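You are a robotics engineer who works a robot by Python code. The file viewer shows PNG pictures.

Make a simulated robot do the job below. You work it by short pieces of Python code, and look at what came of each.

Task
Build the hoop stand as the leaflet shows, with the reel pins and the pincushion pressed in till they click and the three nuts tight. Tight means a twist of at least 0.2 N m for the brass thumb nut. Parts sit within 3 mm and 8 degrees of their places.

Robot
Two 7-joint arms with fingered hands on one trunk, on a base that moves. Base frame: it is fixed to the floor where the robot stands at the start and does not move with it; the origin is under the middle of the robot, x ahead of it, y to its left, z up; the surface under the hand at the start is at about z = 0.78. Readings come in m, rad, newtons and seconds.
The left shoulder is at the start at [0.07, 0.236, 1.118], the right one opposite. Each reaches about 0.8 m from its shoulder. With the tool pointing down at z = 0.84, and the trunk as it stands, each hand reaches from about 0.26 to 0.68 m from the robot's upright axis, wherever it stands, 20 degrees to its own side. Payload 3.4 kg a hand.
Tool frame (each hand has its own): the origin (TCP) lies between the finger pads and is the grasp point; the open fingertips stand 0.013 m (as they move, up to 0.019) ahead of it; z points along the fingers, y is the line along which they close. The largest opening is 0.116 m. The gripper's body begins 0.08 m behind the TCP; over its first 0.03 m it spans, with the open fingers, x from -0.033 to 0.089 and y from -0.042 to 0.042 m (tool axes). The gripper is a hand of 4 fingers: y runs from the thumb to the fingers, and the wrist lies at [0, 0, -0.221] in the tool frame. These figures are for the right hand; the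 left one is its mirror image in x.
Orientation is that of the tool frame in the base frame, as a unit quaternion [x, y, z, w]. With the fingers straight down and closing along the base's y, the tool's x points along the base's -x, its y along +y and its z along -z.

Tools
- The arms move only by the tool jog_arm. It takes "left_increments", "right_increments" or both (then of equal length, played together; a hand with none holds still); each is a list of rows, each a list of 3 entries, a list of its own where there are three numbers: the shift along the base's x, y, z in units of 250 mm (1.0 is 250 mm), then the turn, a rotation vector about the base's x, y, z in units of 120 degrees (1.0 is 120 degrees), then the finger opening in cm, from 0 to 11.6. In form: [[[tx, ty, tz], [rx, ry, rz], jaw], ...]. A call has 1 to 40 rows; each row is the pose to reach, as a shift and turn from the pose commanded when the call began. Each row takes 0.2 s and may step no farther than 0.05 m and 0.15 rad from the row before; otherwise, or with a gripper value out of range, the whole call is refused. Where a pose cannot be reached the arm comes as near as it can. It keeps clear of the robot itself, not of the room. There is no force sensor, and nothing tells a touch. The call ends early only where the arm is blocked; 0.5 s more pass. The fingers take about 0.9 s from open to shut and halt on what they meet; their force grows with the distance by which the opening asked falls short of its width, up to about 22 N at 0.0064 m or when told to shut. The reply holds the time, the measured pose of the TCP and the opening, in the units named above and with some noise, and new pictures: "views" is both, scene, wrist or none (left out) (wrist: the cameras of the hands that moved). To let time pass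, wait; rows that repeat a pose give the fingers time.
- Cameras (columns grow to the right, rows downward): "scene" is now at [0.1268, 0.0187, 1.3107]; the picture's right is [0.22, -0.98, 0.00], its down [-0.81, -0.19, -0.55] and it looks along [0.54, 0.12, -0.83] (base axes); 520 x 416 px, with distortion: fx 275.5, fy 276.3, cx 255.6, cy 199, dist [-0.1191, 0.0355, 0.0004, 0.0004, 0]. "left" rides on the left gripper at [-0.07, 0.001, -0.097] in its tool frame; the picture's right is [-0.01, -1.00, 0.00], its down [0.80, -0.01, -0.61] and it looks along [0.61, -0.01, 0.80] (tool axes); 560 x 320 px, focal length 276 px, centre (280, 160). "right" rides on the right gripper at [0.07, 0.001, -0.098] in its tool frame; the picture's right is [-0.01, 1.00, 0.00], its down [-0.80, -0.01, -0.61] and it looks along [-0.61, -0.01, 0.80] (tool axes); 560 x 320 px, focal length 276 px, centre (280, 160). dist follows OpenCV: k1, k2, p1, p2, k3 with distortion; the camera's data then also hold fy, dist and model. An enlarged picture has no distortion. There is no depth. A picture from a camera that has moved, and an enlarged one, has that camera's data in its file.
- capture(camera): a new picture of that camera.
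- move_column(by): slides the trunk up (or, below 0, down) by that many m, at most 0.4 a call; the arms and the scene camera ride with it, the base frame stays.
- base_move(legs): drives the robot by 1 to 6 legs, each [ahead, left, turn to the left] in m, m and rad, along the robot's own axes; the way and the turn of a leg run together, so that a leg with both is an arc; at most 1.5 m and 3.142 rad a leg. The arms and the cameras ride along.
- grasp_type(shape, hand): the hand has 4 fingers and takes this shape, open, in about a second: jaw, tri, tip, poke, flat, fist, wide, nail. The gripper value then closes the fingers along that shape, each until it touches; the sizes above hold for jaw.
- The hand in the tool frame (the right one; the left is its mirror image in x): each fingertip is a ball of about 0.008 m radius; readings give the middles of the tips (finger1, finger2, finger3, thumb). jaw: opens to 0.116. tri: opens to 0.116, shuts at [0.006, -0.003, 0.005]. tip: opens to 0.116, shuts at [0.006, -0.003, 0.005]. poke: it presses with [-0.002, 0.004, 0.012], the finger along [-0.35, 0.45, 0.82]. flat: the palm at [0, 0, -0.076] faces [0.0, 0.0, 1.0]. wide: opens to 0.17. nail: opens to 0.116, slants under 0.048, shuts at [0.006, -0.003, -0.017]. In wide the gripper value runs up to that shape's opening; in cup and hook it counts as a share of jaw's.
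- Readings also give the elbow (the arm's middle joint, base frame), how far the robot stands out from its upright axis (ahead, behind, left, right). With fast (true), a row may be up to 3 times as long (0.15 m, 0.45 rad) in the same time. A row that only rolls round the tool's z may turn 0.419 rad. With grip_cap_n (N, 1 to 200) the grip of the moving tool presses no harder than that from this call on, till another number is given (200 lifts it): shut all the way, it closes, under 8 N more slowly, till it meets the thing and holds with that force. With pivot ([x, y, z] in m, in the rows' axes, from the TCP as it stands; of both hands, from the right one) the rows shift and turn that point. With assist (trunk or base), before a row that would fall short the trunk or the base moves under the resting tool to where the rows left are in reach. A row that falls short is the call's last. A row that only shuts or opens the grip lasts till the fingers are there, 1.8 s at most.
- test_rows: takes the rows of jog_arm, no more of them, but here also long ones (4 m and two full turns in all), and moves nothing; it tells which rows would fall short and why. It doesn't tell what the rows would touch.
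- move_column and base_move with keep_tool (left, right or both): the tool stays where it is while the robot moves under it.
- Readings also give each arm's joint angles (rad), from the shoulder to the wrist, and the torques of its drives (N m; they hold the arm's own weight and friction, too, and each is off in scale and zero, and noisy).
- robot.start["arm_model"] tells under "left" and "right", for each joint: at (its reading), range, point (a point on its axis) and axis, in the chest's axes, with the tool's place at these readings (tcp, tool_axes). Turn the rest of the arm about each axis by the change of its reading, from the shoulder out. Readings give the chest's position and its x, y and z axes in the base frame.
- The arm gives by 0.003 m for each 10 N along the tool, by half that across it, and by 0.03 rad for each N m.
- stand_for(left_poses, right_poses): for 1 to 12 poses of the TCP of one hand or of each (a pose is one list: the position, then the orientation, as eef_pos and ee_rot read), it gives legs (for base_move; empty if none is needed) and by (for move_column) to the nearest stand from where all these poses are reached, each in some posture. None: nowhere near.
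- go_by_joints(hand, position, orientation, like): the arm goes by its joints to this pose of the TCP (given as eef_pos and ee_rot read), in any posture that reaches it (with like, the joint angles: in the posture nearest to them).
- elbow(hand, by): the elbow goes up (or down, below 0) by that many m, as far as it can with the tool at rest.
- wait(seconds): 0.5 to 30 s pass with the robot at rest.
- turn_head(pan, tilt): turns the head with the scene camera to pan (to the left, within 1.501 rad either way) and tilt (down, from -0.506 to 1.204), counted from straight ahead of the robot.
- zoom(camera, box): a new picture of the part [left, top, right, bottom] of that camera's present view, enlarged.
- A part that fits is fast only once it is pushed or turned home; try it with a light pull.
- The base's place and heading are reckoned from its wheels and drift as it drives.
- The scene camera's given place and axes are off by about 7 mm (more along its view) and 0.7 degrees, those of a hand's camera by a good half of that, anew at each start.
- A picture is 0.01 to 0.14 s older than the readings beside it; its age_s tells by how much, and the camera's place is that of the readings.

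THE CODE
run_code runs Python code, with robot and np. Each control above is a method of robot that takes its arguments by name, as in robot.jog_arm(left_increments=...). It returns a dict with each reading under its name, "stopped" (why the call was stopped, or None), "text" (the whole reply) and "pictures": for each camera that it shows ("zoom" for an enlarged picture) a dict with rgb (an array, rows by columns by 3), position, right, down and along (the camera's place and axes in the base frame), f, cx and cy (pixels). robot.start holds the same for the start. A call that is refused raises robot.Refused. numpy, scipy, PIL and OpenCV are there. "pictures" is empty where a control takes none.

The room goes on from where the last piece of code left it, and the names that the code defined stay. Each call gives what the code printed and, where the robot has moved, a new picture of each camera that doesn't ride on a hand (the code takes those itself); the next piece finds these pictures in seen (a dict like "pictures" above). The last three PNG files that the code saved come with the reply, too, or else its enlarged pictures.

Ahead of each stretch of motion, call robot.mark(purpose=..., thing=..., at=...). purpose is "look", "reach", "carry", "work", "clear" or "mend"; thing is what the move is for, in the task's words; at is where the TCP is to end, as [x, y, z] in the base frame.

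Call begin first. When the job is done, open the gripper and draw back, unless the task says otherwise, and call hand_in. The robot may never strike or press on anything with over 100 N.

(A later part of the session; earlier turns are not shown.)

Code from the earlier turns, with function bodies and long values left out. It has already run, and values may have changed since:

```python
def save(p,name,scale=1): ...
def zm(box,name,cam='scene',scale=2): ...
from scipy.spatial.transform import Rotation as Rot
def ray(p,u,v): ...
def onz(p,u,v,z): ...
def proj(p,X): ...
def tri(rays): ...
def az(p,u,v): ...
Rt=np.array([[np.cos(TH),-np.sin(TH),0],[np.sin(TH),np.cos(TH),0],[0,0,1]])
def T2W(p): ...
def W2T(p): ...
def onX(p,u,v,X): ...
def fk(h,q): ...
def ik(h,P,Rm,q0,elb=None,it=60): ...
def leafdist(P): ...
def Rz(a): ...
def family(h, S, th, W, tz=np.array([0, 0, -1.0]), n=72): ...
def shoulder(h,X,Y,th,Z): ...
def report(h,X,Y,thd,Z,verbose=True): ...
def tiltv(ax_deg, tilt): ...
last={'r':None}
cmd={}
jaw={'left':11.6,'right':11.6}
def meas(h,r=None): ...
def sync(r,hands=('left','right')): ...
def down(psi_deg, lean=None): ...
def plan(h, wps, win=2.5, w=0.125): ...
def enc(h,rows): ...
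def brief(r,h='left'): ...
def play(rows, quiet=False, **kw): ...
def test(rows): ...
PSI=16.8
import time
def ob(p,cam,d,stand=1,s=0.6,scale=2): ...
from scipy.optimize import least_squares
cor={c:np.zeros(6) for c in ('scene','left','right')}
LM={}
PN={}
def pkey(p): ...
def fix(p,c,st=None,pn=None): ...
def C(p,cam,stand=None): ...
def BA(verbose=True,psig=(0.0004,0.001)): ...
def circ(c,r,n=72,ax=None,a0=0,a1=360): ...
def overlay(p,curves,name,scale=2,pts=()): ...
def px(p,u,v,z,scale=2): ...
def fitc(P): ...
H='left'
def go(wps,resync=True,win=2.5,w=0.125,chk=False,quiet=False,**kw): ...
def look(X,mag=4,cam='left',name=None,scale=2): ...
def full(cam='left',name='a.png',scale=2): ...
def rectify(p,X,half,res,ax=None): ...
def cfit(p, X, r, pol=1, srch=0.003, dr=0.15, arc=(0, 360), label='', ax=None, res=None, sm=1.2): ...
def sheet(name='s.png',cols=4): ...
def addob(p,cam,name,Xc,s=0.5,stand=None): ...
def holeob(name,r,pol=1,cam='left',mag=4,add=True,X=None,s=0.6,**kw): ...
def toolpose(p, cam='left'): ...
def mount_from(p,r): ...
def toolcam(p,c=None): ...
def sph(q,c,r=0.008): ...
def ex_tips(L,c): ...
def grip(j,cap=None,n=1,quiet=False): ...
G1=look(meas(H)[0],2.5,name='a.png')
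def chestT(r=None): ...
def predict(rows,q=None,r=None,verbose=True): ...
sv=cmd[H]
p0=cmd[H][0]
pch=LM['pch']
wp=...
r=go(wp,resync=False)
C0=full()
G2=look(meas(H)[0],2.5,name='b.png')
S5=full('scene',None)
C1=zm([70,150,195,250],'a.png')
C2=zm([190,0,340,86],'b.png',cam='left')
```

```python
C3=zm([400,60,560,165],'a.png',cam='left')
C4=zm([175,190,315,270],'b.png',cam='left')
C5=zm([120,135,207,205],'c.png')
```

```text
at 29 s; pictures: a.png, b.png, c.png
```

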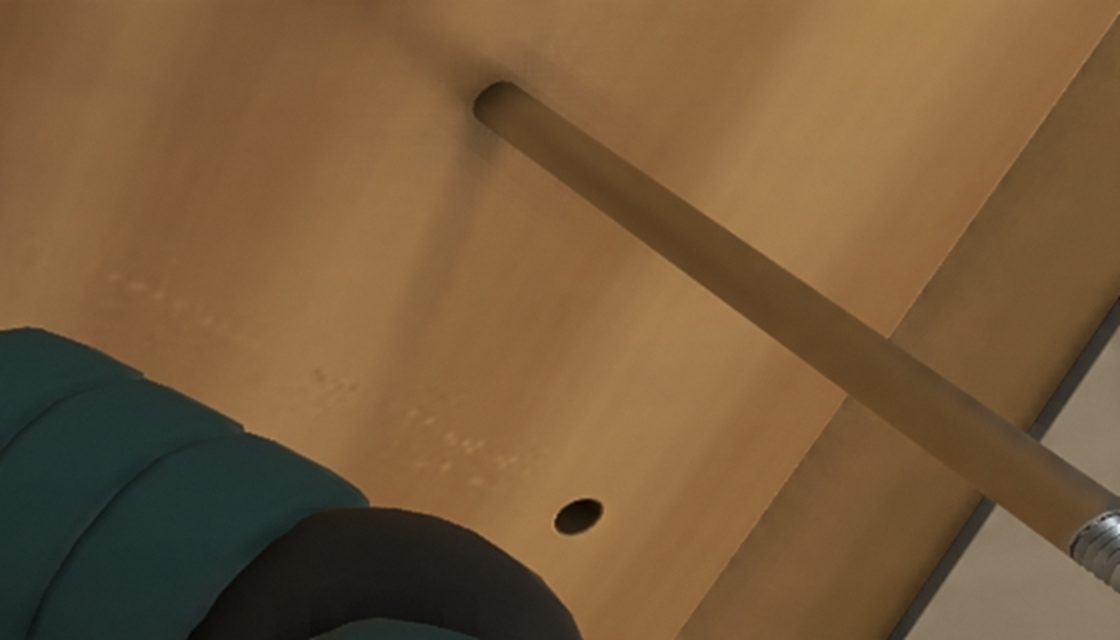

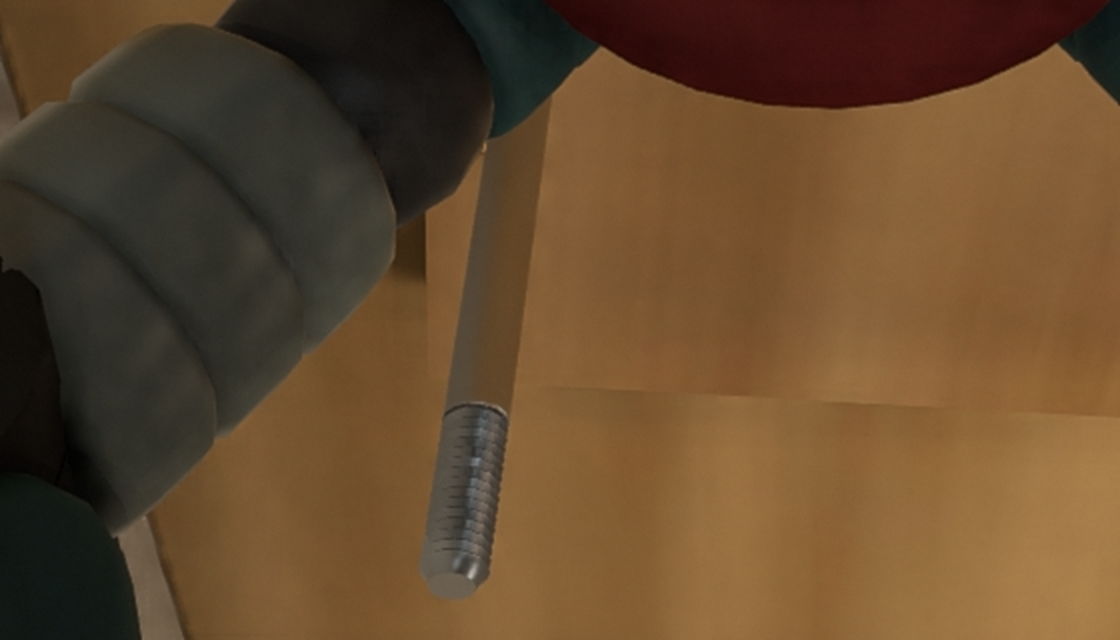

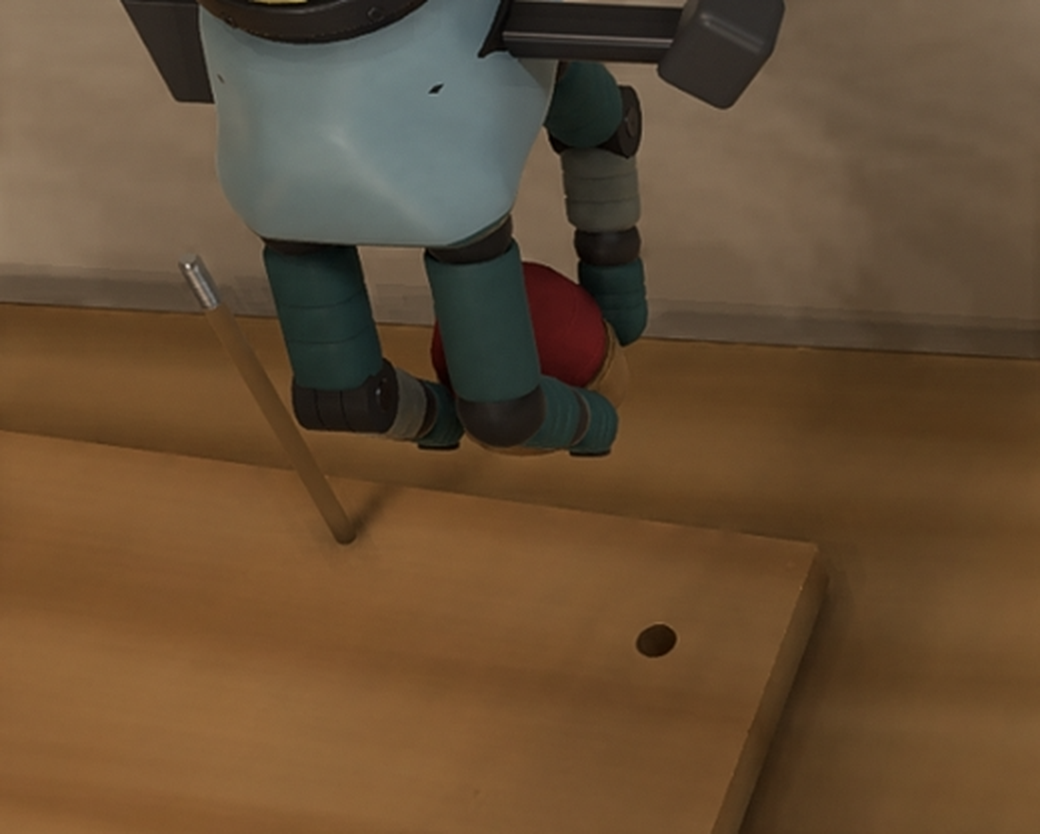

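```python
ob(C1,'scene',dict(footF=(662,259),footR=(741,657),footL=(252,579),cFR=(984,266),tipF=(558,74),tipR=(632,500),tipL=(76,416)),s=0.8)
ob(C2,'left',dict(cFR=(261,15)),s=1);ob(C3,'left',dict(footR=(498,105)),s=1.5);ob(C4,'left',dict(tipF=(453,585)),s=1)
ob(C5,'scene',dict(tipF=(189,259),footF=(345,536),cFR=(817,545)),s=0.8)
BA(['pch','hR','hL','footF','footR','footL','tipF','tipR','tipL','cFR'])
def fitmodel(q,feats,x0,free=(0,1,2),scale=2):
    # feats: list of (r,dz,[pixels]) points on circles about the part's axis; x=(cx,cy,cz,tiltx,tilty); frame of q
    x0=np.r_[x0,0,0][:5].astype(float);free=list(free)
    def res(xf):
        x=x0.copy();x[free]=xf;ax=np.array([x[3],x[4],1.]);ax/=np.linalg.norm(ax);out=[]
        for r_,dz,P in feats:
            cv=proj(q,circ(x[:3]+ax*dz,r_,720,ax=ax))
            for u in P:
                u=(np.array(u)+.5)/scale-.5;d=np.linalg.norm(cv-u,axis=1);i=d.argmin();t=cv[(i+1)%720]-cv[i-1];t/=np.linalg.norm(t)
                out.append(t[0]*(u-cv[i])[1]-t[1]*(u-cv[i])[0])
        return np.array(out)
    s=least_squares(res,x0[free],x_scale=1e-3,diff_step=None);x=x0.copy();x[free]=s.x
    return x,np.sqrt((s.fun**2).mean())
f1=[(0.0221,0,[(385,88),(420,57),(465,35),(510,23),(555,19),(600,22),(645,33),(690,55),(735,88)]),(0.0221,-0.012,[(420,120),(480,96),(542,85),(603,89),(306,310),(820,305)])]
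f2=[(0.0221,0,[(445,42),(485,19),(530,7),(575,3),(622,7),(668,20),(708,42)]),(0.0221,-0.012,[(440,95),(527,70),(573,67),(620,70),(710,97),(327,290),(837,280)])]
print(fitmodel(toolcam(G1),f1,[0,0,0.014]),fitmodel(toolcam(G2),f2,[0,0,0.014]))
print(G1['cx'],G1['cy'],G1['f'],G2['cx'],G2['cy'],G2['f'])
```

```text
rms 0.5094386228391534 pose noise rms mm/mrad [0.1166 0.1774 0.1364 0.3551 0.3279 0.4385]
scene [-6.8221  0.2889 -4.6613] [-0.3487 -0.1606 -0.25  ] sd [1.5871 1.5494 1.0445] [0.1128 0.1177 0.0721]
left [ 1.2547 -0.7576 -0.1075] [-0.4257  0.1459  0.2693] sd [0.5185 0.4925 0.8247] [0.0971 0.0955 0.0851]
right [-0.3339 -2.8955 -1.1449] [ 0.1498  0.1558 -0.1692] sd [1.0441 1.2184 0.9889] [0.1297 0.1113 0.0918]
{0: array([-0.0018, -0.0001,  0.0001]), 1: array([0., 0., 0.])}
cFR      [0.7369 0.3769 0.7997] T [0.8144 0.1478] sd [0.6 0.7 1.3]
footF    [0.6909 0.5051 0.8006] T [0.8074 0.2838] sd [1.3 1.6 2. ]
footL    [0.5033 0.5699 0.7988] T [0.6465 0.4001] sd [1.6 3.  3.9]
footR    [0.5416 0.3739 0.7999] T [0.6266 0.2014] sd [0.6 0.6 1.1]
hL       [0.4694 0.4986 0.7964] T [0.5935 0.3417] sd [2.  6.9 9.4]
hR       [0.4825 0.4278 0.7993] T [0.5856 0.2701] sd [0.6 0.7 1.1]
pch      [0.691  0.4033 0.7997] T [0.7781 0.1863] sd [0.6 0.7 1.2]
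tipF     [0.6908 0.5044 0.9199] T [0.8072 0.2832] sd [0.6 0.9 1. ]
tipL     [0.5031 0.5685 0.9197] T [0.646  0.3988] sd [1.2 1.9 2.1]
tipR     [0.5424 0.3742 0.9192] T [0.6274 0.2015] sd [0.9 1.1 1.7]
(array([-0.0009,  0.0009,  0.0129,  0.    ,  0.    ]), np.float64(0.8421740244486402)) (array([0.0002, 0.0007, 0.0139, 0.    , 0.    ]), np.float64(1.1942299773367302))
287.5 190.0 689.6 295.0 177.5 689.6
at 29 s; pictures: none, as the robot has not moved
```

```python
def settled(sl=0.0):
    if sl: time.sleep(sl)
    p=robot.capture(camera='left')['pictures']['left'];pos,Rm=toolpose(p);return pos,Rot.from_matrix(Rm)
print(meas(H)[0],toolpose(C0)[0],settled()[0],cmd[H][0])
def go(wps,resync=True,win=2.5,w=0.125,chk=False,quiet=False,settle=0.8,**kw):
    if resync: cmd[H]=settled()
    rows={H:plan(H,wps,win,w)}
    if chk:
        predict(rows[H]);t=test(rows)
        if not t.startswith('every row'): print(t);return None
    r=play(rows,quiet=quiet,**kw)
    if settle:
        s=settled(settle)
        if not quiet: print('   settled',s[0],'err_mm',((s[0]-cmd[H][0])*1000).round(2),np.degrees((s[1]*cmd[H][1].inv()).as_rotvec()).round(2))
    return r
Rg=down(PSI+90);off=np.array([0.0002,0.0007,0.0139])
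seat=LM['pch']-Rg.apply(off);print(seat)
r=go([dict(p=seat+[0,0,0.05],R=Rg,v=0.025),dict(p=seat+[0,0,0.020],v=0.012)],win=2)
print(r['left_fingertips'])
D0=full();D1=look(meas(H)[0],2.5,name='b.png');D2=look(LM['pch']+[0,0,.02],6,'scene','c.png')
```

```text
[0.6908 0.4049 0.9267] [0.6889 0.403  0.9269] [0.6889 0.403  0.9269] [0.6905 0.4025 0.9261]
[0.6904 0.4029 0.8136]
t=31.2 stop=None left p=[0.693  0.4017 0.8325] err_mm=[ 2.5945 -1.1894 -1.1089] rot_err_deg=[ 0.28 -0.2  -0.06] w=0.0238
   q=[0.794, 1.124, -1.4, 1.091, 1.52, -0.942, 0.389] tq=[8.12, 7.78, 4.26, 0.05, 0.0, 0.05, -0.01] elbowT=[0.5411 0.2508 1.2334] chest=[0.2058, -0.0445, 1.331]
   settled [0.6927 0.4006 0.8332] err_mm [ 2.33 -2.29 -0.41] [ 0.28 -0.14 -0.02]
[[-0.019, 0.0179, 0.004], [0.0189, 0.0158, 0.0037], [0.0197, -0.0162, 0.0044], [-0.0193, -0.0165, 0.0025]]
at 31 s; pictures: scene, a.png, b.png, c.png
```

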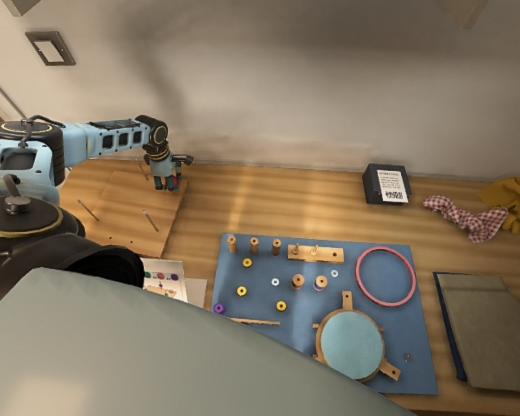

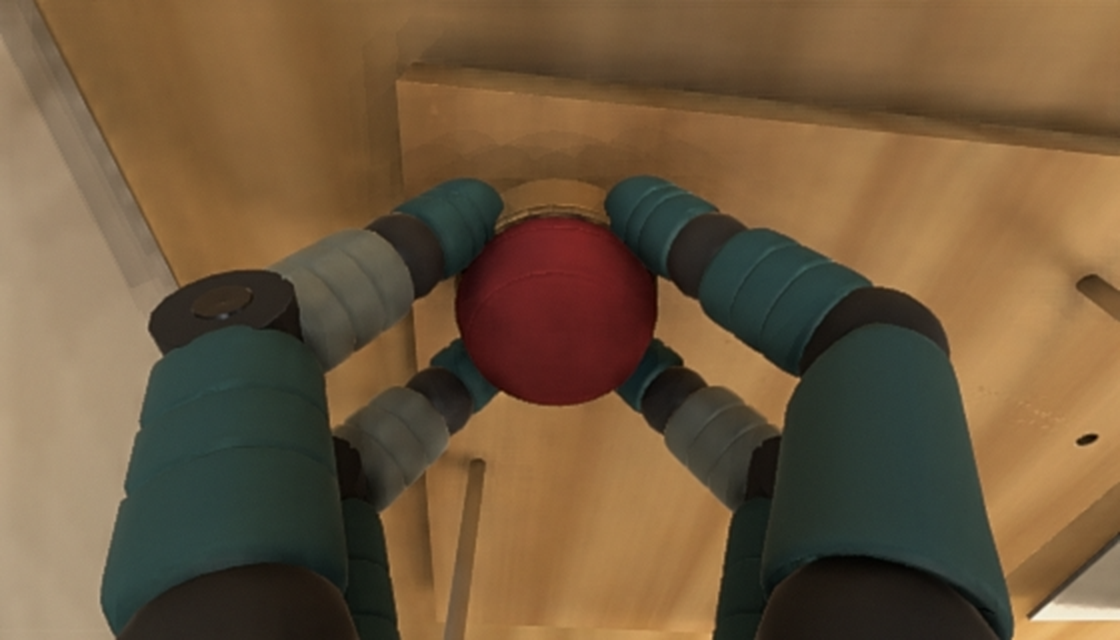

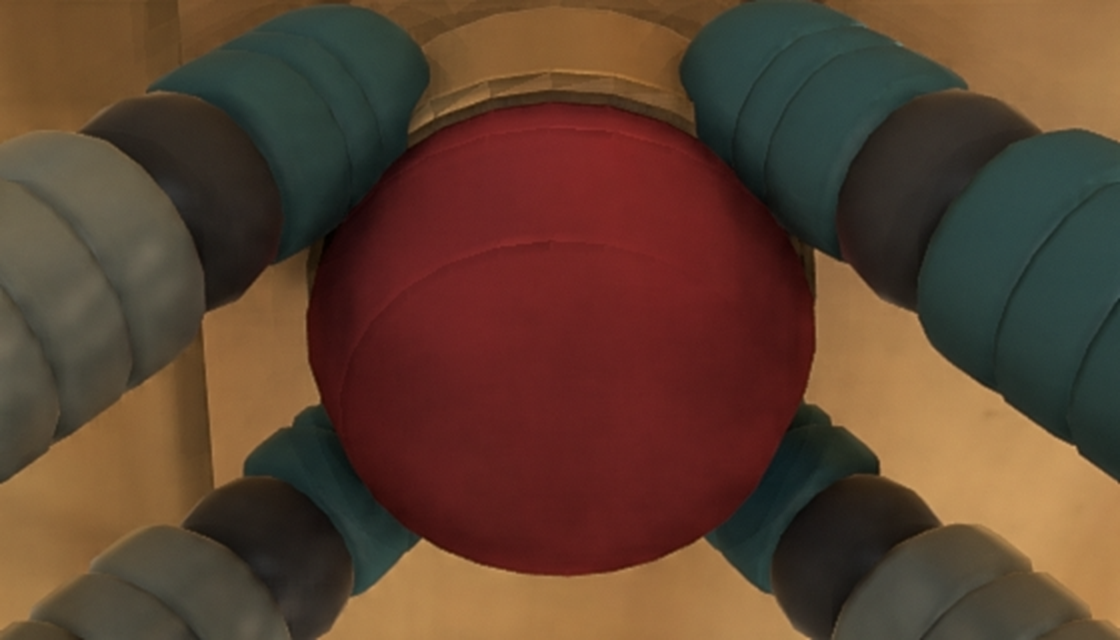

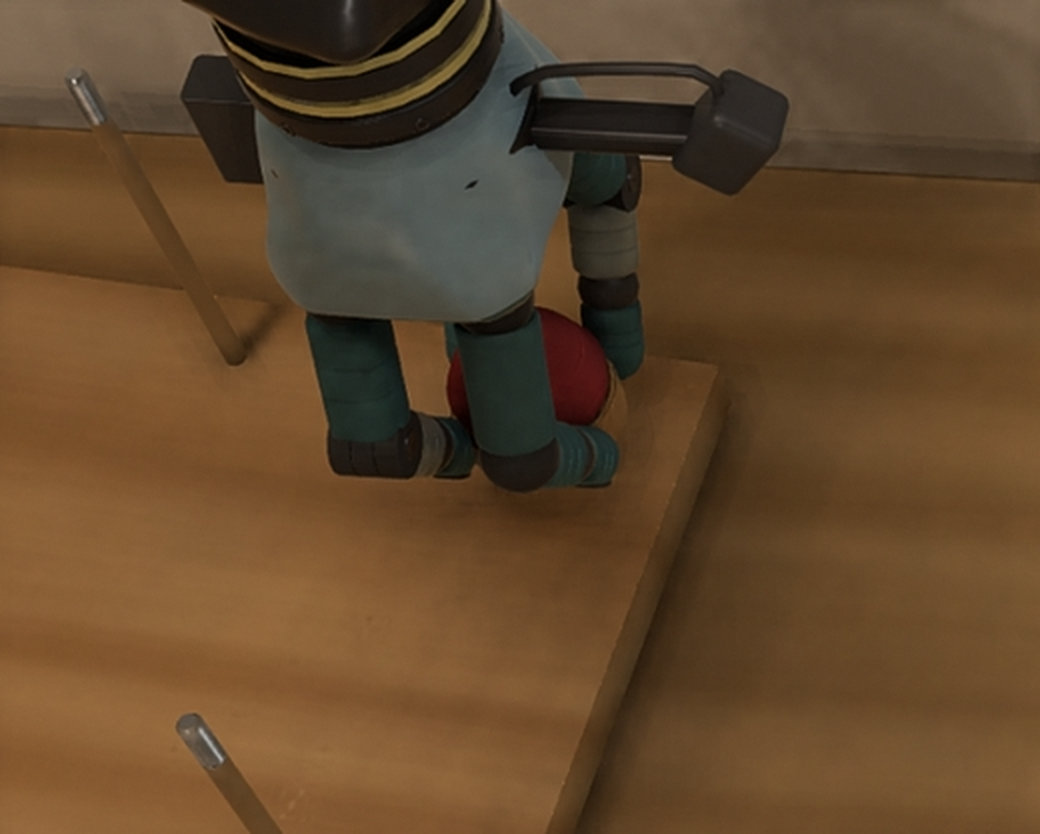

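```python
holeob('hR',0.0035,1,srch=0.004);sheet()
E1=look(LM['cFR'],5);E2=look(LM['footF'],5)
overlay(C(E1,'left'),[],'a.png',pts=[LM['cFR']]);overlay(C(E2,'left'),[circ(LM['footF'],0.003,24)],'b.png');
```

```text
hR [0.4851 0.4271 0.7993] d_mm [ 2.5625 -0.7987  0.    ] r 3.49 s 0.85
at 31 s; pictures: s.png, a.png, b.png
```

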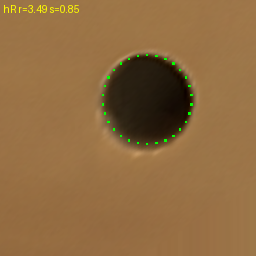

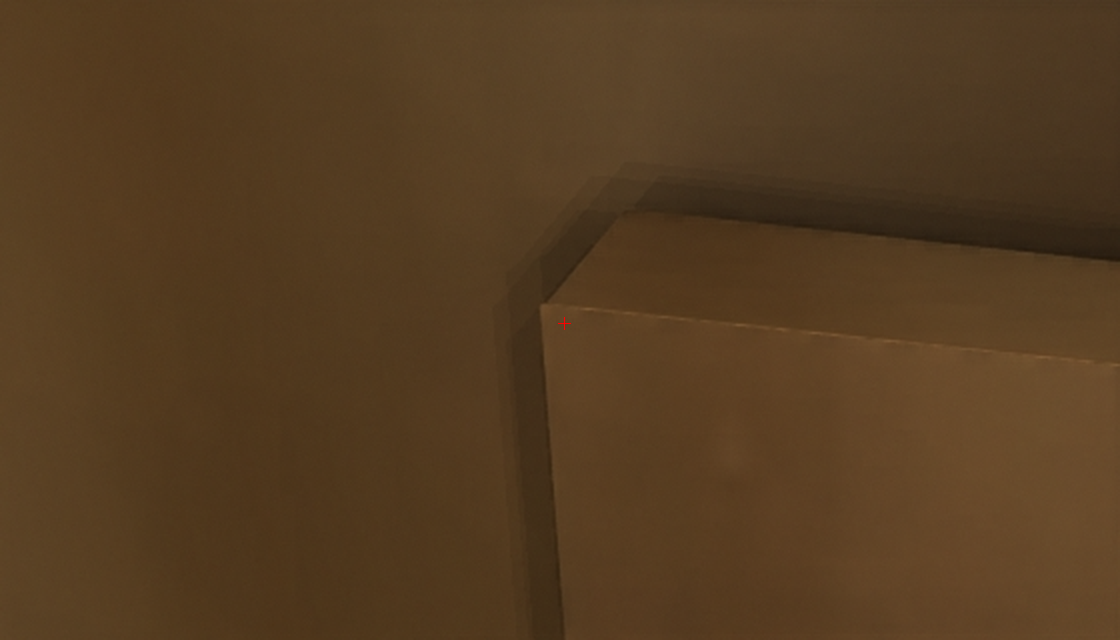

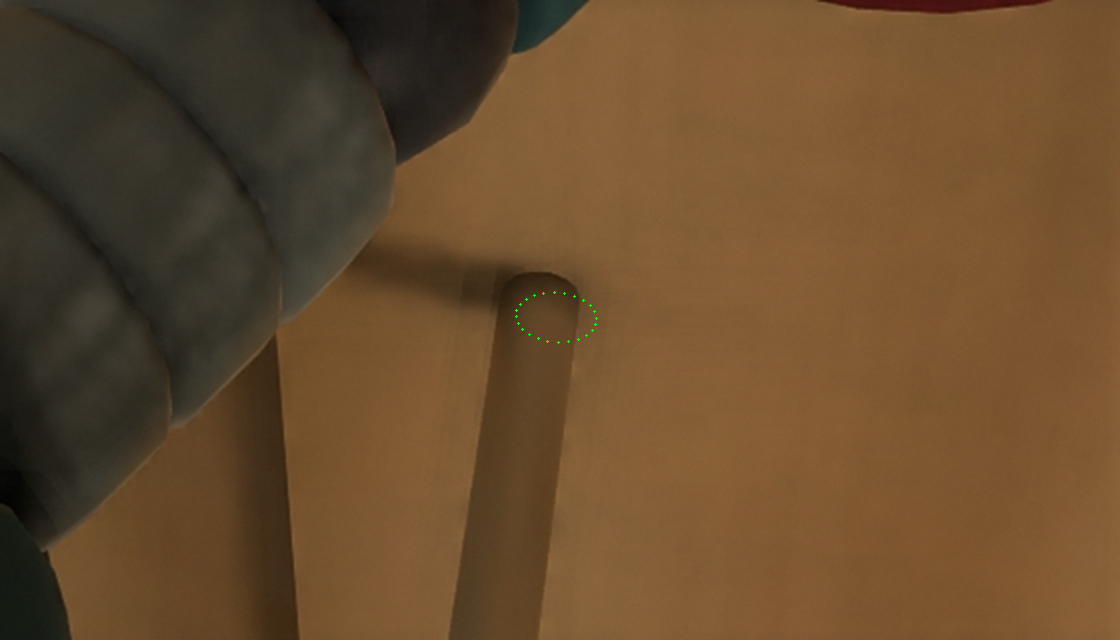

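```python
print(settled()[0],toolpose(E1)[0],E1['age_s'])
ob(E1,'left',dict(cFR=(541,304)),s=1);ob(E2,'left',dict(footF=(539,297)),s=1)
E3=look(LM['footR'],5);overlay(C(E3,'left'),[circ(LM['footR'],0.003,24)],'a.png')
BA(['pch','hR','footF','footR','tipF','tipR','cFR'],psig=(0.0008,0.0015))
for k,v in PN.items(): print(np.array(k[:3]),(v*1000).round(2))
```

```text
[0.6927 0.4006 0.8332] [0.6927 0.4006 0.8332] 0.05
rms 0.49073020768335074 pose noise rms mm/mrad [0.2914 0.3162 0.2552 0.4244 0.3641 0.5204]
scene [-6.9681  0.5167 -4.4316] [-0.3372 -0.1246 -0.2192] sd [1.792  1.7065 1.3528] [0.1216 0.134  0.0973]
left [ 1.6891 -0.9152 -0.2134] [-0.4399  0.1029  0.2931] sd [0.505  0.4993 0.9791] [0.1138 0.1092 0.1064]
right [ 0.3219 -2.6169 -0.7346] [ 0.1864  0.0838 -0.1365] sd [1.2555 1.4164 1.2328] [0.1492 0.1233 0.1139]
{0: array([-0.0019, -0.0004,  0.0003]), 1: array([0., 0., 0.])}
cFR      [0.7374 0.3766 0.7992] T [0.8148 0.1474] sd [0.8 0.9 1.5]
footF    [0.6917 0.5052 0.7995] T [0.8081 0.2837] sd [0.9 1.1 1.3]
footR    [0.542  0.3737 0.7995] T [0.6269 0.2011] sd [0.8 0.8 1.3]
hR       [0.4829 0.4277 0.7989] T [0.5859 0.2699] sd [0.8 0.9 1.3]
pch      [0.6914 0.403  0.7993] T [0.7784 0.186 ] sd [0.7 0.9 1.3]
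tipF     [0.6912 0.5041 0.9196] T [0.8075 0.2828] sd [0.8 1.1 1.2]
tipR     [0.5427 0.3741 0.9188] T [0.6277 0.2012] sd [1.  1.3 1.8]
[0.1184 0.0589 1.3255] [ 0.18 -0.08  0.04 -0.02  0.11 -0.54]
[0.1431 0.0399 1.5178] [-0.25 -0.15  0.25  0.14  0.44 -0.1 ]
[0.1436 0.04   1.5649] [-0.18 -0.   -0.13 -0.11  0.19  0.15]
[ 0.3252 -0.0295  1.5231] [ 0.05  0.29 -0.47  0.1  -0.27  0.27]
[0.3416 0.0145 1.1778] [-0.37 -0.15  0.22 -0.78  0.5   0.88]
[0.3416 0.0148 1.1776] [-0.08 -0.09  0.03 -0.36  0.05  0.44]
[0.3417 0.0152 1.3476] [ 0.12 -0.05 -0.08  0.18 -0.06 -0.87]
[0.3421 0.014  1.3476] [ 0.15  0.33 -0.23  0.96 -0.2  -0.2 ]
[ 0.3681 -0.0341  1.1583] [ 0.41  0.2   0.24  0.36 -0.79 -0.03]
[ 0.563  -0.1288  1.1588] [-0.29 -0.93  0.22 -0.35 -0.11 -0.95]
[ 0.6778 -0.1964  0.965 ] [ 0.11  0.45 -0.4  -0.55  0.61  0.62]
[ 0.3251 -0.027   1.523 ] [ 0.03  0.06  0.2  -0.15 -0.25  0.48]
[0.7107 0.3379 1.024 ] [ 0.62 -0.12 -0.27 -0.11 -0.41 -0.29]
[0.7144 0.3346 0.9297] [-0.48  0.15  0.36  0.43  0.11  0.12]
at 31 s; pictures: a.png
```

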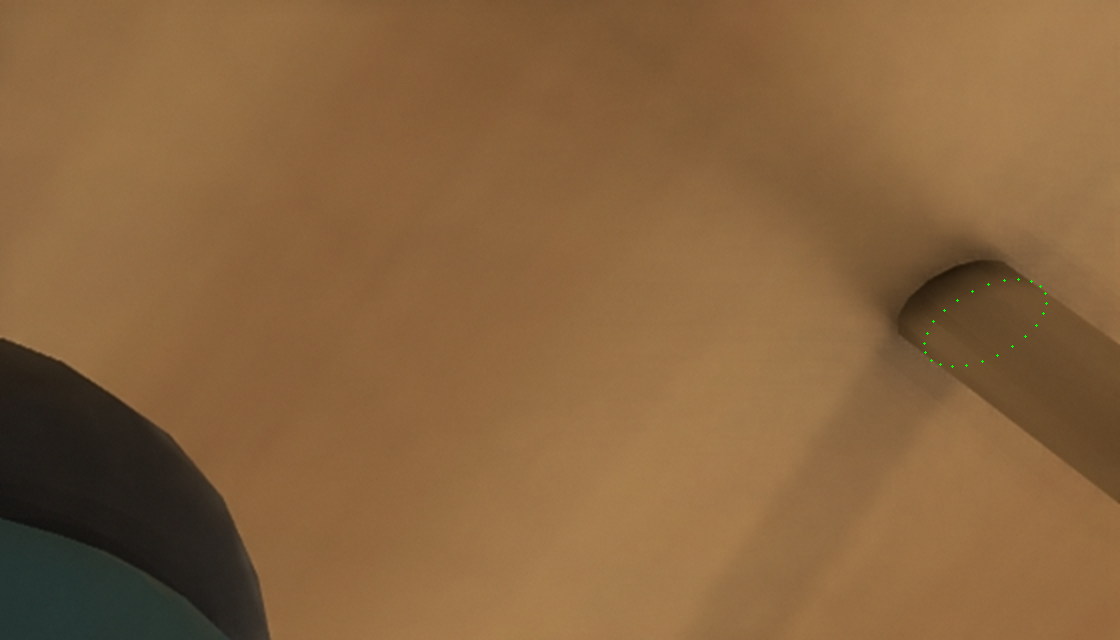

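```python
ob(E3,'left',dict(footR=(960,304)),s=2)
BA(False,psig=(0.0006,0.0012))
def true_tcp(p,pn=None):
    q=fix(p,cor['left'],None,PN.get(pkey(p)) if pn is None else pn);t=toolcam(p)
    Bq=np.stack([q['right'],q['down'],q['along']],1);Bt=np.stack([t['right'],t['down'],t['along']],1)
    Rm=Bq@Bt.T;return q['position']-Rm@t['position'],Rot.from_matrix(Rm)
x,_=fitmodel(toolcam(G2),f2,[0,0,0.014]);off=x[:3];print(off)
tp,tR=true_tcp(E1);now=tp+tR.apply(off);d=LM['pch']-now;print('part bottom centre',now,'to go mm',d*1000)
def nudge(d,dR=None,n=2,quiet=False,settle=0.6,j=None,**kw):
    p0,R0=cmd[H];rows=[]
    for k in range(1,n+1):
        s=k/n; rows.append((p0+np.array(d)*s,(Rot.from_rotvec(np.array(dR)*s)*R0) if dR is not None else R0,jaw[H] if j is None else jaw[H]+(j-jaw[H])*s))
    r=play({H:rows},quiet=quiet,**kw)
    if settle:
        s=settled(settle)
        if not quiet: print('   settled',s[0],'err_mm',((s[0]-cmd[H][0])*1000).round(2),np.degrees((s[1]*cmd[H][1].inv()).as_rotvec()).round(2))
    return r
r=nudge([d[0],d[1],-0.005])
E1=look(LM['cFR'],5);E2=look(LM['footF'],5)
overlay(C(E1,'left'),[],'a.png',pts=[LM['cFR']]);overlay(C(E2,'left'),[circ(LM['footF'],0.003,24)],'b.png');
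```

```text
rms 0.4973566851492689 pose noise rms mm/mrad [0.2625 0.2618 0.2166 0.3944 0.3377 0.4549]
scene [-7.0183  0.444  -4.4295] [-0.3449 -0.1238 -0.2229] sd [1.6709 1.5977 1.1764] [0.1134 0.1239 0.0826]
left [ 1.5821 -0.8246 -0.1466] [-0.4245  0.0984  0.2933] sd [0.5041 0.4916 0.9094] [0.1031 0.0992 0.0941]
right [ 0.213  -2.7599 -0.8277] [ 0.175   0.087  -0.1427] sd [1.1272 1.3159 1.1086] [0.1392 0.1132 0.1009]
{0: array([-0.0018, -0.0003,  0.0003]), 1: array([0., 0., 0.])}
[0.0002 0.0004 0.0139]
part bottom centre [0.6926 0.4011 0.8196] to go mm [ -1.1414   1.9915 -20.433 ]
t=32.2 stop=None left p=[0.6909 0.4048 0.8279] err_mm=[ 1.6359 -0.0809 -0.7089] rot_err_deg=[ 0.28 -0.2  -0.06] w=0.0238
   q=[0.784, 1.114, -1.398, 1.068, 1.527, -0.934, 0.374] tq=[8.47, 7.8, 4.18, 0.07, -0.02, 0.01, 0.0] elbowT=[0.5395 0.2498 1.2326] chest=[0.2059, -0.0445, 1.331]
   settled [0.691  0.4041 0.8289] err_mm [ 1.72 -0.75  0.27] [ 0.35 -0.15 -0.06]
at 32 s; pictures: scene, a.png, b.png
```

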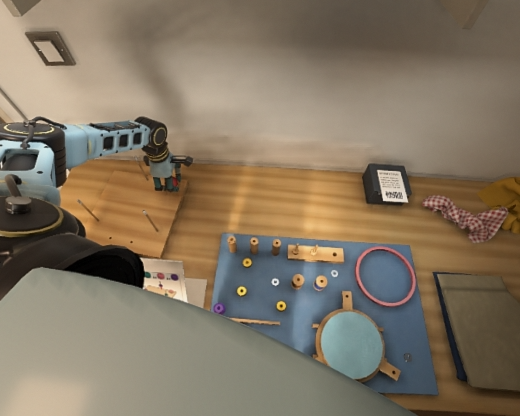

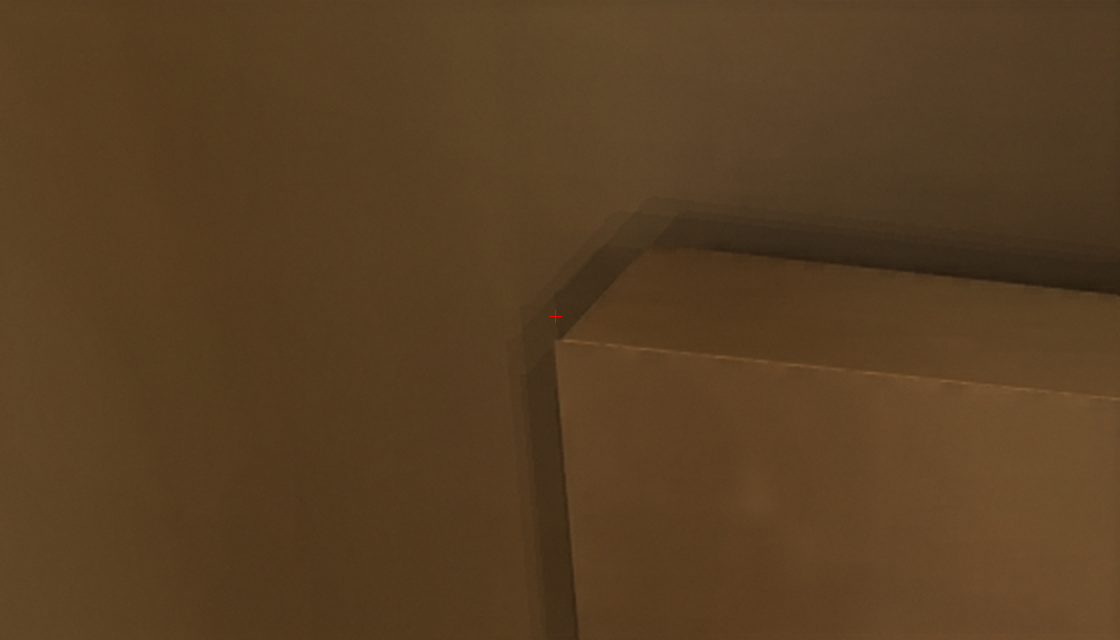

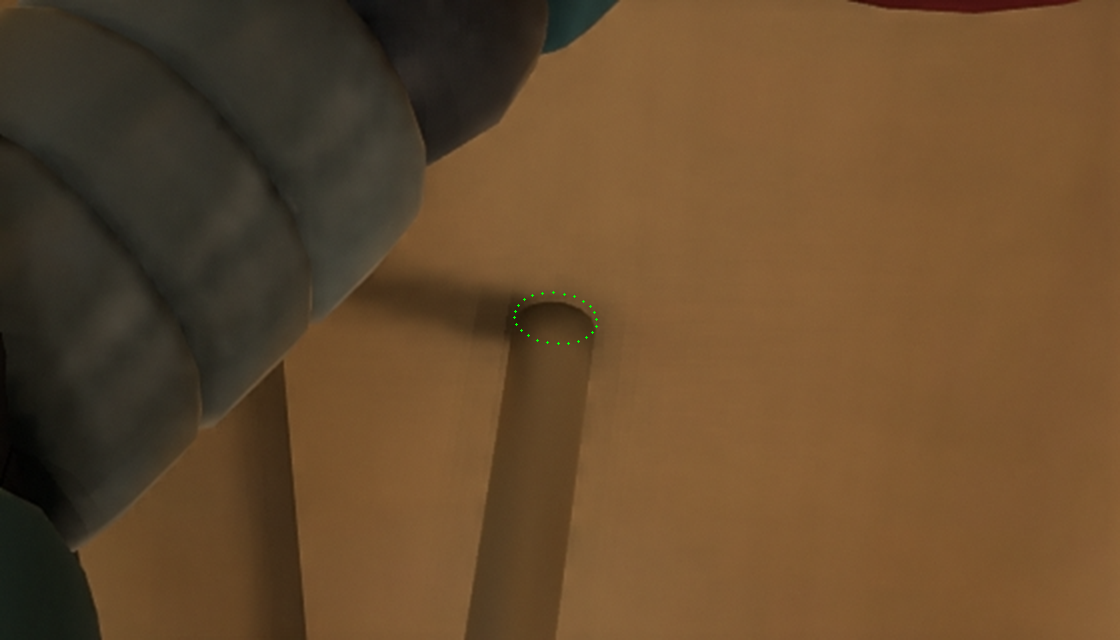

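```python
def localize(items,sig=(0.0006,0.0012),scale=2):
    # items: (picture, 3D point, (u,v) in the doubled picture)
    def res(x):
        out=[x/np.r_[[sig[0]]*3,[sig[1]]*3]]
        for p,X,uv in items:
            out.append((proj(fix(p,cor['left'],None,x),X)-((np.array(uv)+.5)/scale-.5))/1.0)
        return np.concatenate(out)
    s=least_squares(res,np.zeros(6),x_scale=1e-3);PN[pkey(items[0][0])]=s.x
    print('pose error mm/mrad',(s.x*1000).round(2),'res',s.fun[6:].round(1));return true_tcp(items[0][0],s.x)
tp,tR=localize([(E1,LM['cFR'],(555,339)),(E2,LM['footF'],(552,327))])
now=tp+tR.apply(off);d=LM['pch']-now;print('part bottom centre',now,'to go mm',d*1000)
```

```text
pose error mm/mrad [ 0.07 -0.86 -0.01 -0.45 -0.04  0.5 ] res [-0.2 -0.2  0.5  0.1]
part bottom centre [0.6914 0.4036 0.8149] to go mm [  0.0398  -0.4394 -15.6971]
at 32 s; pictures: none, as the robot has not moved
```

```python
def force(r,r0):
    # rough force on the tool (world frame) from the change in joint torques
    q=np.array(r['left_joint angles']);p,R,pts,axs=fk('left',q);J=np.cross(axs,p-pts)
    dt=np.array(r['left_joint torques'])-np.array(r0['left_joint torques'])
    return chestT(r)[1]@np.linalg.lstsq(J[:4],-dt[:4],rcond=None)[0]
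r0=last['r']
r=nudge([0,-0.0003,-0.009],n=3);print('F',force(r,r0),r['left_fingertips'])
r=nudge([0,0,-0.004],n=2);print('F',force(r,r0),r['left_fingertips'])
D1=look(meas(H)[0],2.5,name='b.png')
```

```text
t=33.4 stop=None left p=[0.6919 0.4036 0.8176] err_mm=[ 2.6359 -0.9809 -2.0089] rot_err_deg=[ 0.28 -0.2  -0.06] w=0.0243
   q=[0.77, 1.089, -1.398, 1.033, 1.532, -0.916, 0.36] tq=[7.49, 7.82, 3.72, -0.04, 0.04, -0.19, -0.01] elbowT=[0.5393 0.242  1.2261] chest=[0.2062, -0.0462, 1.3307]
   settled [0.6888 0.4035 0.8188] err_mm [-0.5  -1.06 -0.79] [ 0.25 -0.27  0.05]
F [ 0.8619 -0.262   1.2375] [[-0.019, 0.0179, 0.004], [0.0189, 0.0158, 0.0037], [0.0197, -0.0162, 0.0044], [-0.019, -0.0165, 0.0024]]
t=34.4 stop=None left p=[0.6906 0.4042 0.8138] err_mm=[ 1.3359 -0.3809 -1.8089] rot_err_deg=[ 0.28 -0.2  -0.06] w=0.0243
   q=[0.763, 1.073, -1.395, 1.009, 1.536, -0.911, 0.347] tq=[7.98, 6.98, 3.76, -0.32, -0.01, -0.06, 0.0] elbowT=[0.5396 0.2394 1.2245] chest=[0.2059, -0.0465, 1.3308]
   settled [0.6908 0.4035 0.8147] err_mm [ 1.53 -1.06 -0.95] [ 0.25 -0.16  0.03]
F [-3.1296 -1.1313  5.9736] [[-0.019, 0.0179, 0.004], [0.0189, 0.0158, 0.0037], [0.0195, -0.0157, 0.0031], [-0.019, -0.0165, 0.0024]]
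at 34 s; pictures: scene, b.png
```

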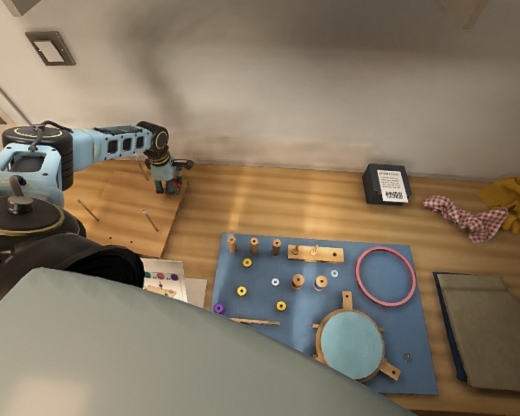

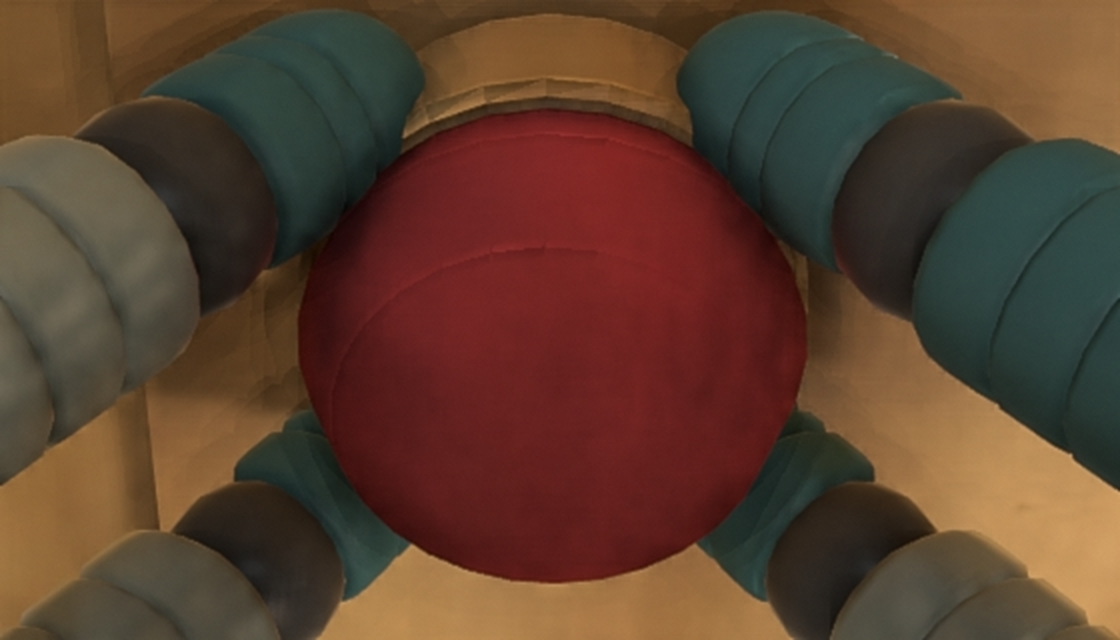

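```python
robot.mark(purpose='work',thing='pincushion',at=[0.691,0.403,0.812])
r=nudge([0,0,-0.004],n=2);print('F',force(r,r0),r['left_fingertips'])
D2=look(meas(H)[0],2.5,name='a.png');print(D2['cx'],D2['cy'],D1['cx'],D1['cy'])
r=nudge([0,0,-0.004],n=2);print('F',force(r,r0),r['left_fingertips'])
D3=look(meas(H)[0],2.5,name='b.png');print(D3['cx'],D3['cy'])
```

```text
t=35.4 stop=None left p=[0.693  0.4046 0.8119] err_mm=[3.7359 0.0191 0.2911] rot_err_deg=[ 0.14 -0.39  0.03] w=0.0243
   q=[0.761, 1.063, -1.393, 0.991, 1.539, -0.906, 0.339] tq=[6.53, 4.47, 3.12, 0.32, 0.3, 0.12, -0.05] elbowT=[0.5396 0.2412 1.2185] chest=[0.2039, -0.0464, 1.3315]
   settled [0.6906 0.4035 0.8139] err_mm [ 1.38 -1.06  2.24] [ 0.33 -0.43 -0.13]
F [-5.4908 -0.0238 13.6564] [[-0.019, 0.0179, 0.004], [0.0189, 0.0158, 0.0037], [0.0195, -0.0157, 0.0031], [-0.019, -0.0165, 0.0024]]
297.5 187.5 282.5 182.5
t=36.4 stop=None left p=[0.6931 0.4046 0.8117] err_mm=[3.8359 0.0191 4.0911] rot_err_deg=[ 0.32 -0.53  0.13] w=0.0243
   q=[0.759, 1.056, -1.389, 0.977, 1.541, -0.904, 0.332] tq=[4.01, 2.85, 1.51, 1.35, 0.4, 0.29, 0.02] elbowT=[0.5395 0.2371 1.2229] chest=[0.2039, -0.0471, 1.3315]
   settled [0.6916 0.4044 0.8133] err_mm [ 2.34 -0.23  5.74] [ 0.31 -0.66 -0.01]
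F [-1.7656  2.3261 15.9828] [[-0.019, 0.0179, 0.004], [0.0189, 0.0158, 0.0037], [0.0195, -0.0157, 0.0031], [-0.019, -0.0165, 0.0024]]
292.5 190.0
at 36 s; pictures: scene, a.png, b.png
```

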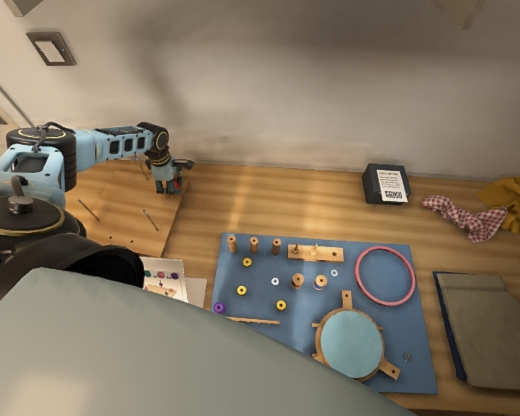

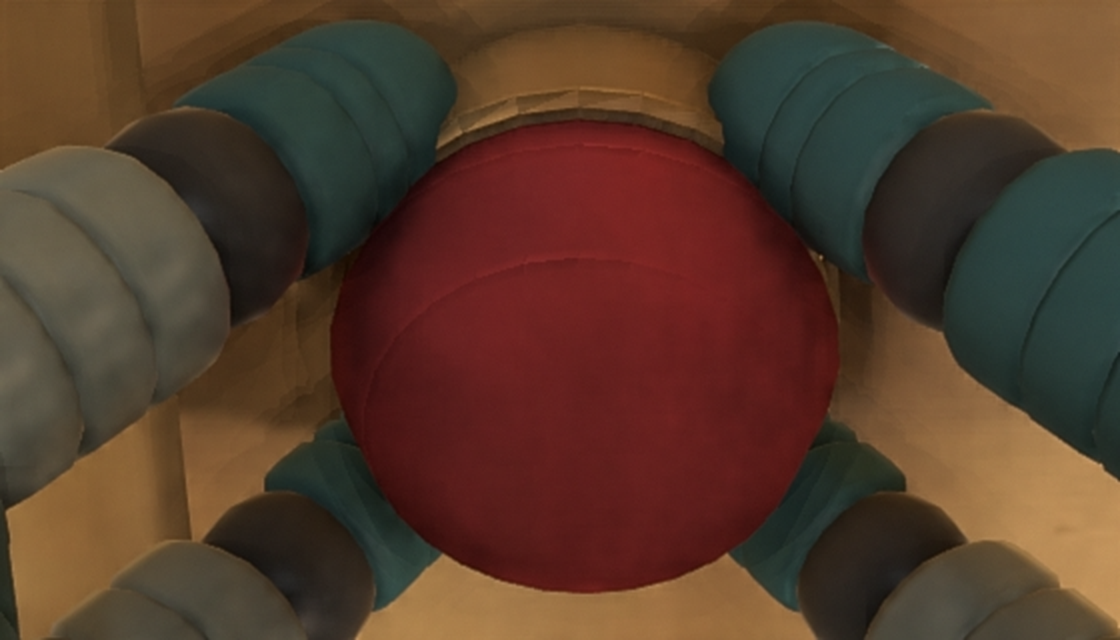

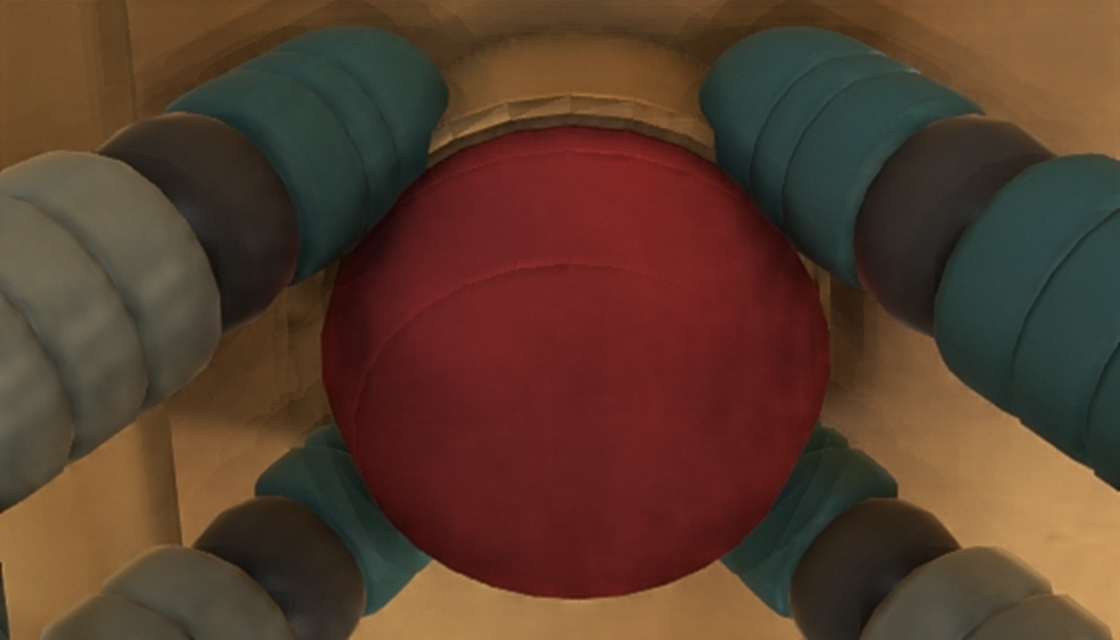

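```python
r=nudge([0,0,0.0065],n=2,grip_cap_n=3);print('F',force(r,r0),r['left_fingertips'])
r=nudge([0,0,0.005],n=3);print('F',force(r,r0),r['left_fingertips'])
D4=look(meas(H)[0],2.5,name='a.png');print(D4['cx'],D4['cy'])
E1=look(LM['cFR'],5);overlay(C(E1,'left'),[],'b.png',pts=[LM['cFR']]);
```

```text
t=37.4 stop=None left p=[0.6928 0.4048 0.8122] err_mm=[ 3.5359  0.2191 -1.9089] rot_err_deg=[ 0.21 -0.3   0.03] w=0.0248
   q=[0.757, 1.068, -1.388, 0.997, 1.539, -0.908, 0.335] tq=[5.96, 5.4, 2.72, 0.05, 0.15, -0.18, 0.05] elbowT=[0.5397 0.2412 1.2228] chest=[0.2053, -0.0464, 1.3307]
   settled [0.691  0.4044 0.8146] err_mm [ 1.69 -0.18  0.45] [ 0.22 -0.33 -0.03]
F [-3.1189 -0.4735 11.68  ] [[-0.0191, 0.0186, 0.0044], [0.0192, 0.0175, 0.0039], [0.0184, -0.0168, 0.0035], [-0.0187, -0.0188, 0.0044]]
t=38.6 stop=None left p=[0.6905 0.4047 0.8152] err_mm=[ 1.2359  0.1191 -3.9089] rot_err_deg=[ 0.18 -0.14 -0.13] w=0.0246
   q=[0.761, 1.077, -1.389, 1.012, 1.534, -0.915, 0.349] tq=[9.96, 7.77, 4.7, 0.29, 0.19, 0.04, -0.01] elbowT=[0.5401 0.2433 1.2247] chest=[0.2054, -0.0458, 1.331]
   settled [0.69   0.4048 0.815 ] err_mm [ 0.78  0.26 -4.09] [ 0.2  -0.13  0.03]
F [-0.9774  0.5221 -2.1184] [[-0.0193, 0.0214, 0.005], [0.0192, 0.0175, 0.0039], [0.0189, -0.0181, 0.0041], [-0.0192, -0.0206, 0.0034]]
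285.0 182.5
at 39 s; pictures: scene, a.png, b.png
```

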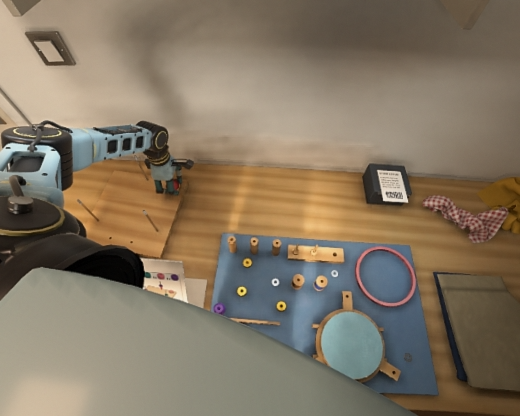

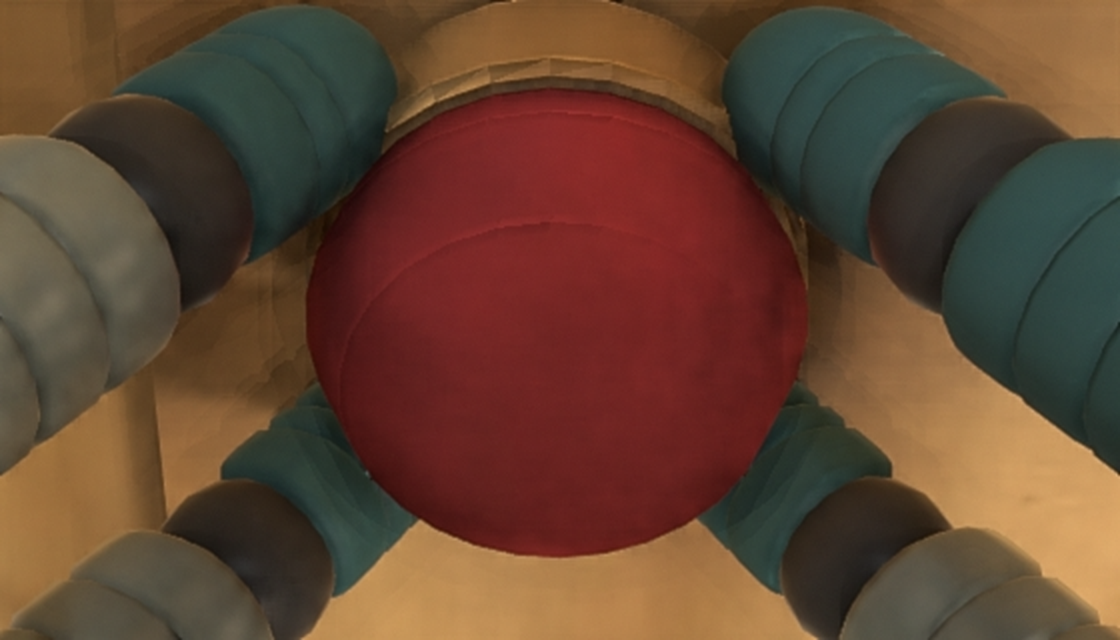

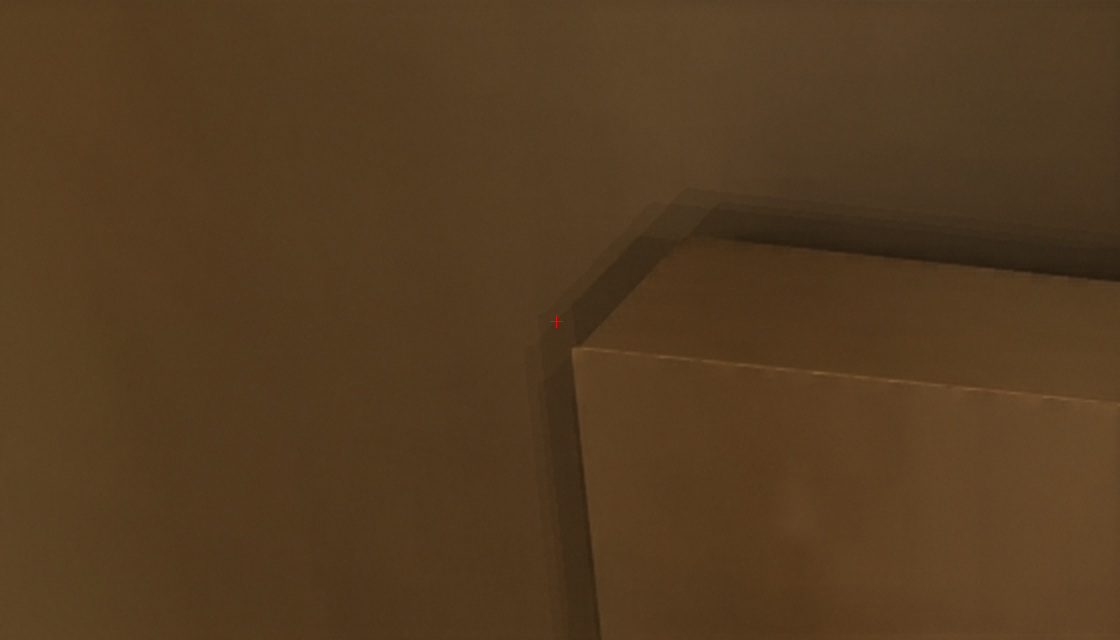

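```python
r=nudge([0,0,0.005],n=3);print('F',force(r,r0),r['left_fingertips'])
D5=look(meas(H)[0],2,name='a.png');print(D5['cx'],D5['cy'])
```

```text
t=39.8 stop=None left p=[0.6925 0.4047 0.8206] err_mm=[ 3.2359  0.1191 -3.5089] rot_err_deg=[ 0.28 -0.21 -0.13] w=0.0254
   q=[0.768, 1.093, -1.386, 1.038, 1.527, -0.925, 0.36] tq=[9.83, 7.99, 5.21, 0.25, -0.01, 0.35, 0.0] elbowT=[0.5397 0.2469 1.2291] chest=[0.2053, -0.0459, 1.331]
   settled [0.6908 0.4041 0.8216] err_mm [ 1.58 -0.45 -2.46] [ 0.17 -0.24 -0.05]
F [-0.8422  0.444  -2.7524] [[-0.0188, 0.0208, 0.0039], [0.0192, 0.0175, 0.0039], [0.0189, -0.0181, 0.0041], [-0.0188, -0.021, 0.0046]]
290.0 180.0
at 40 s; pictures: scene, a.png
```

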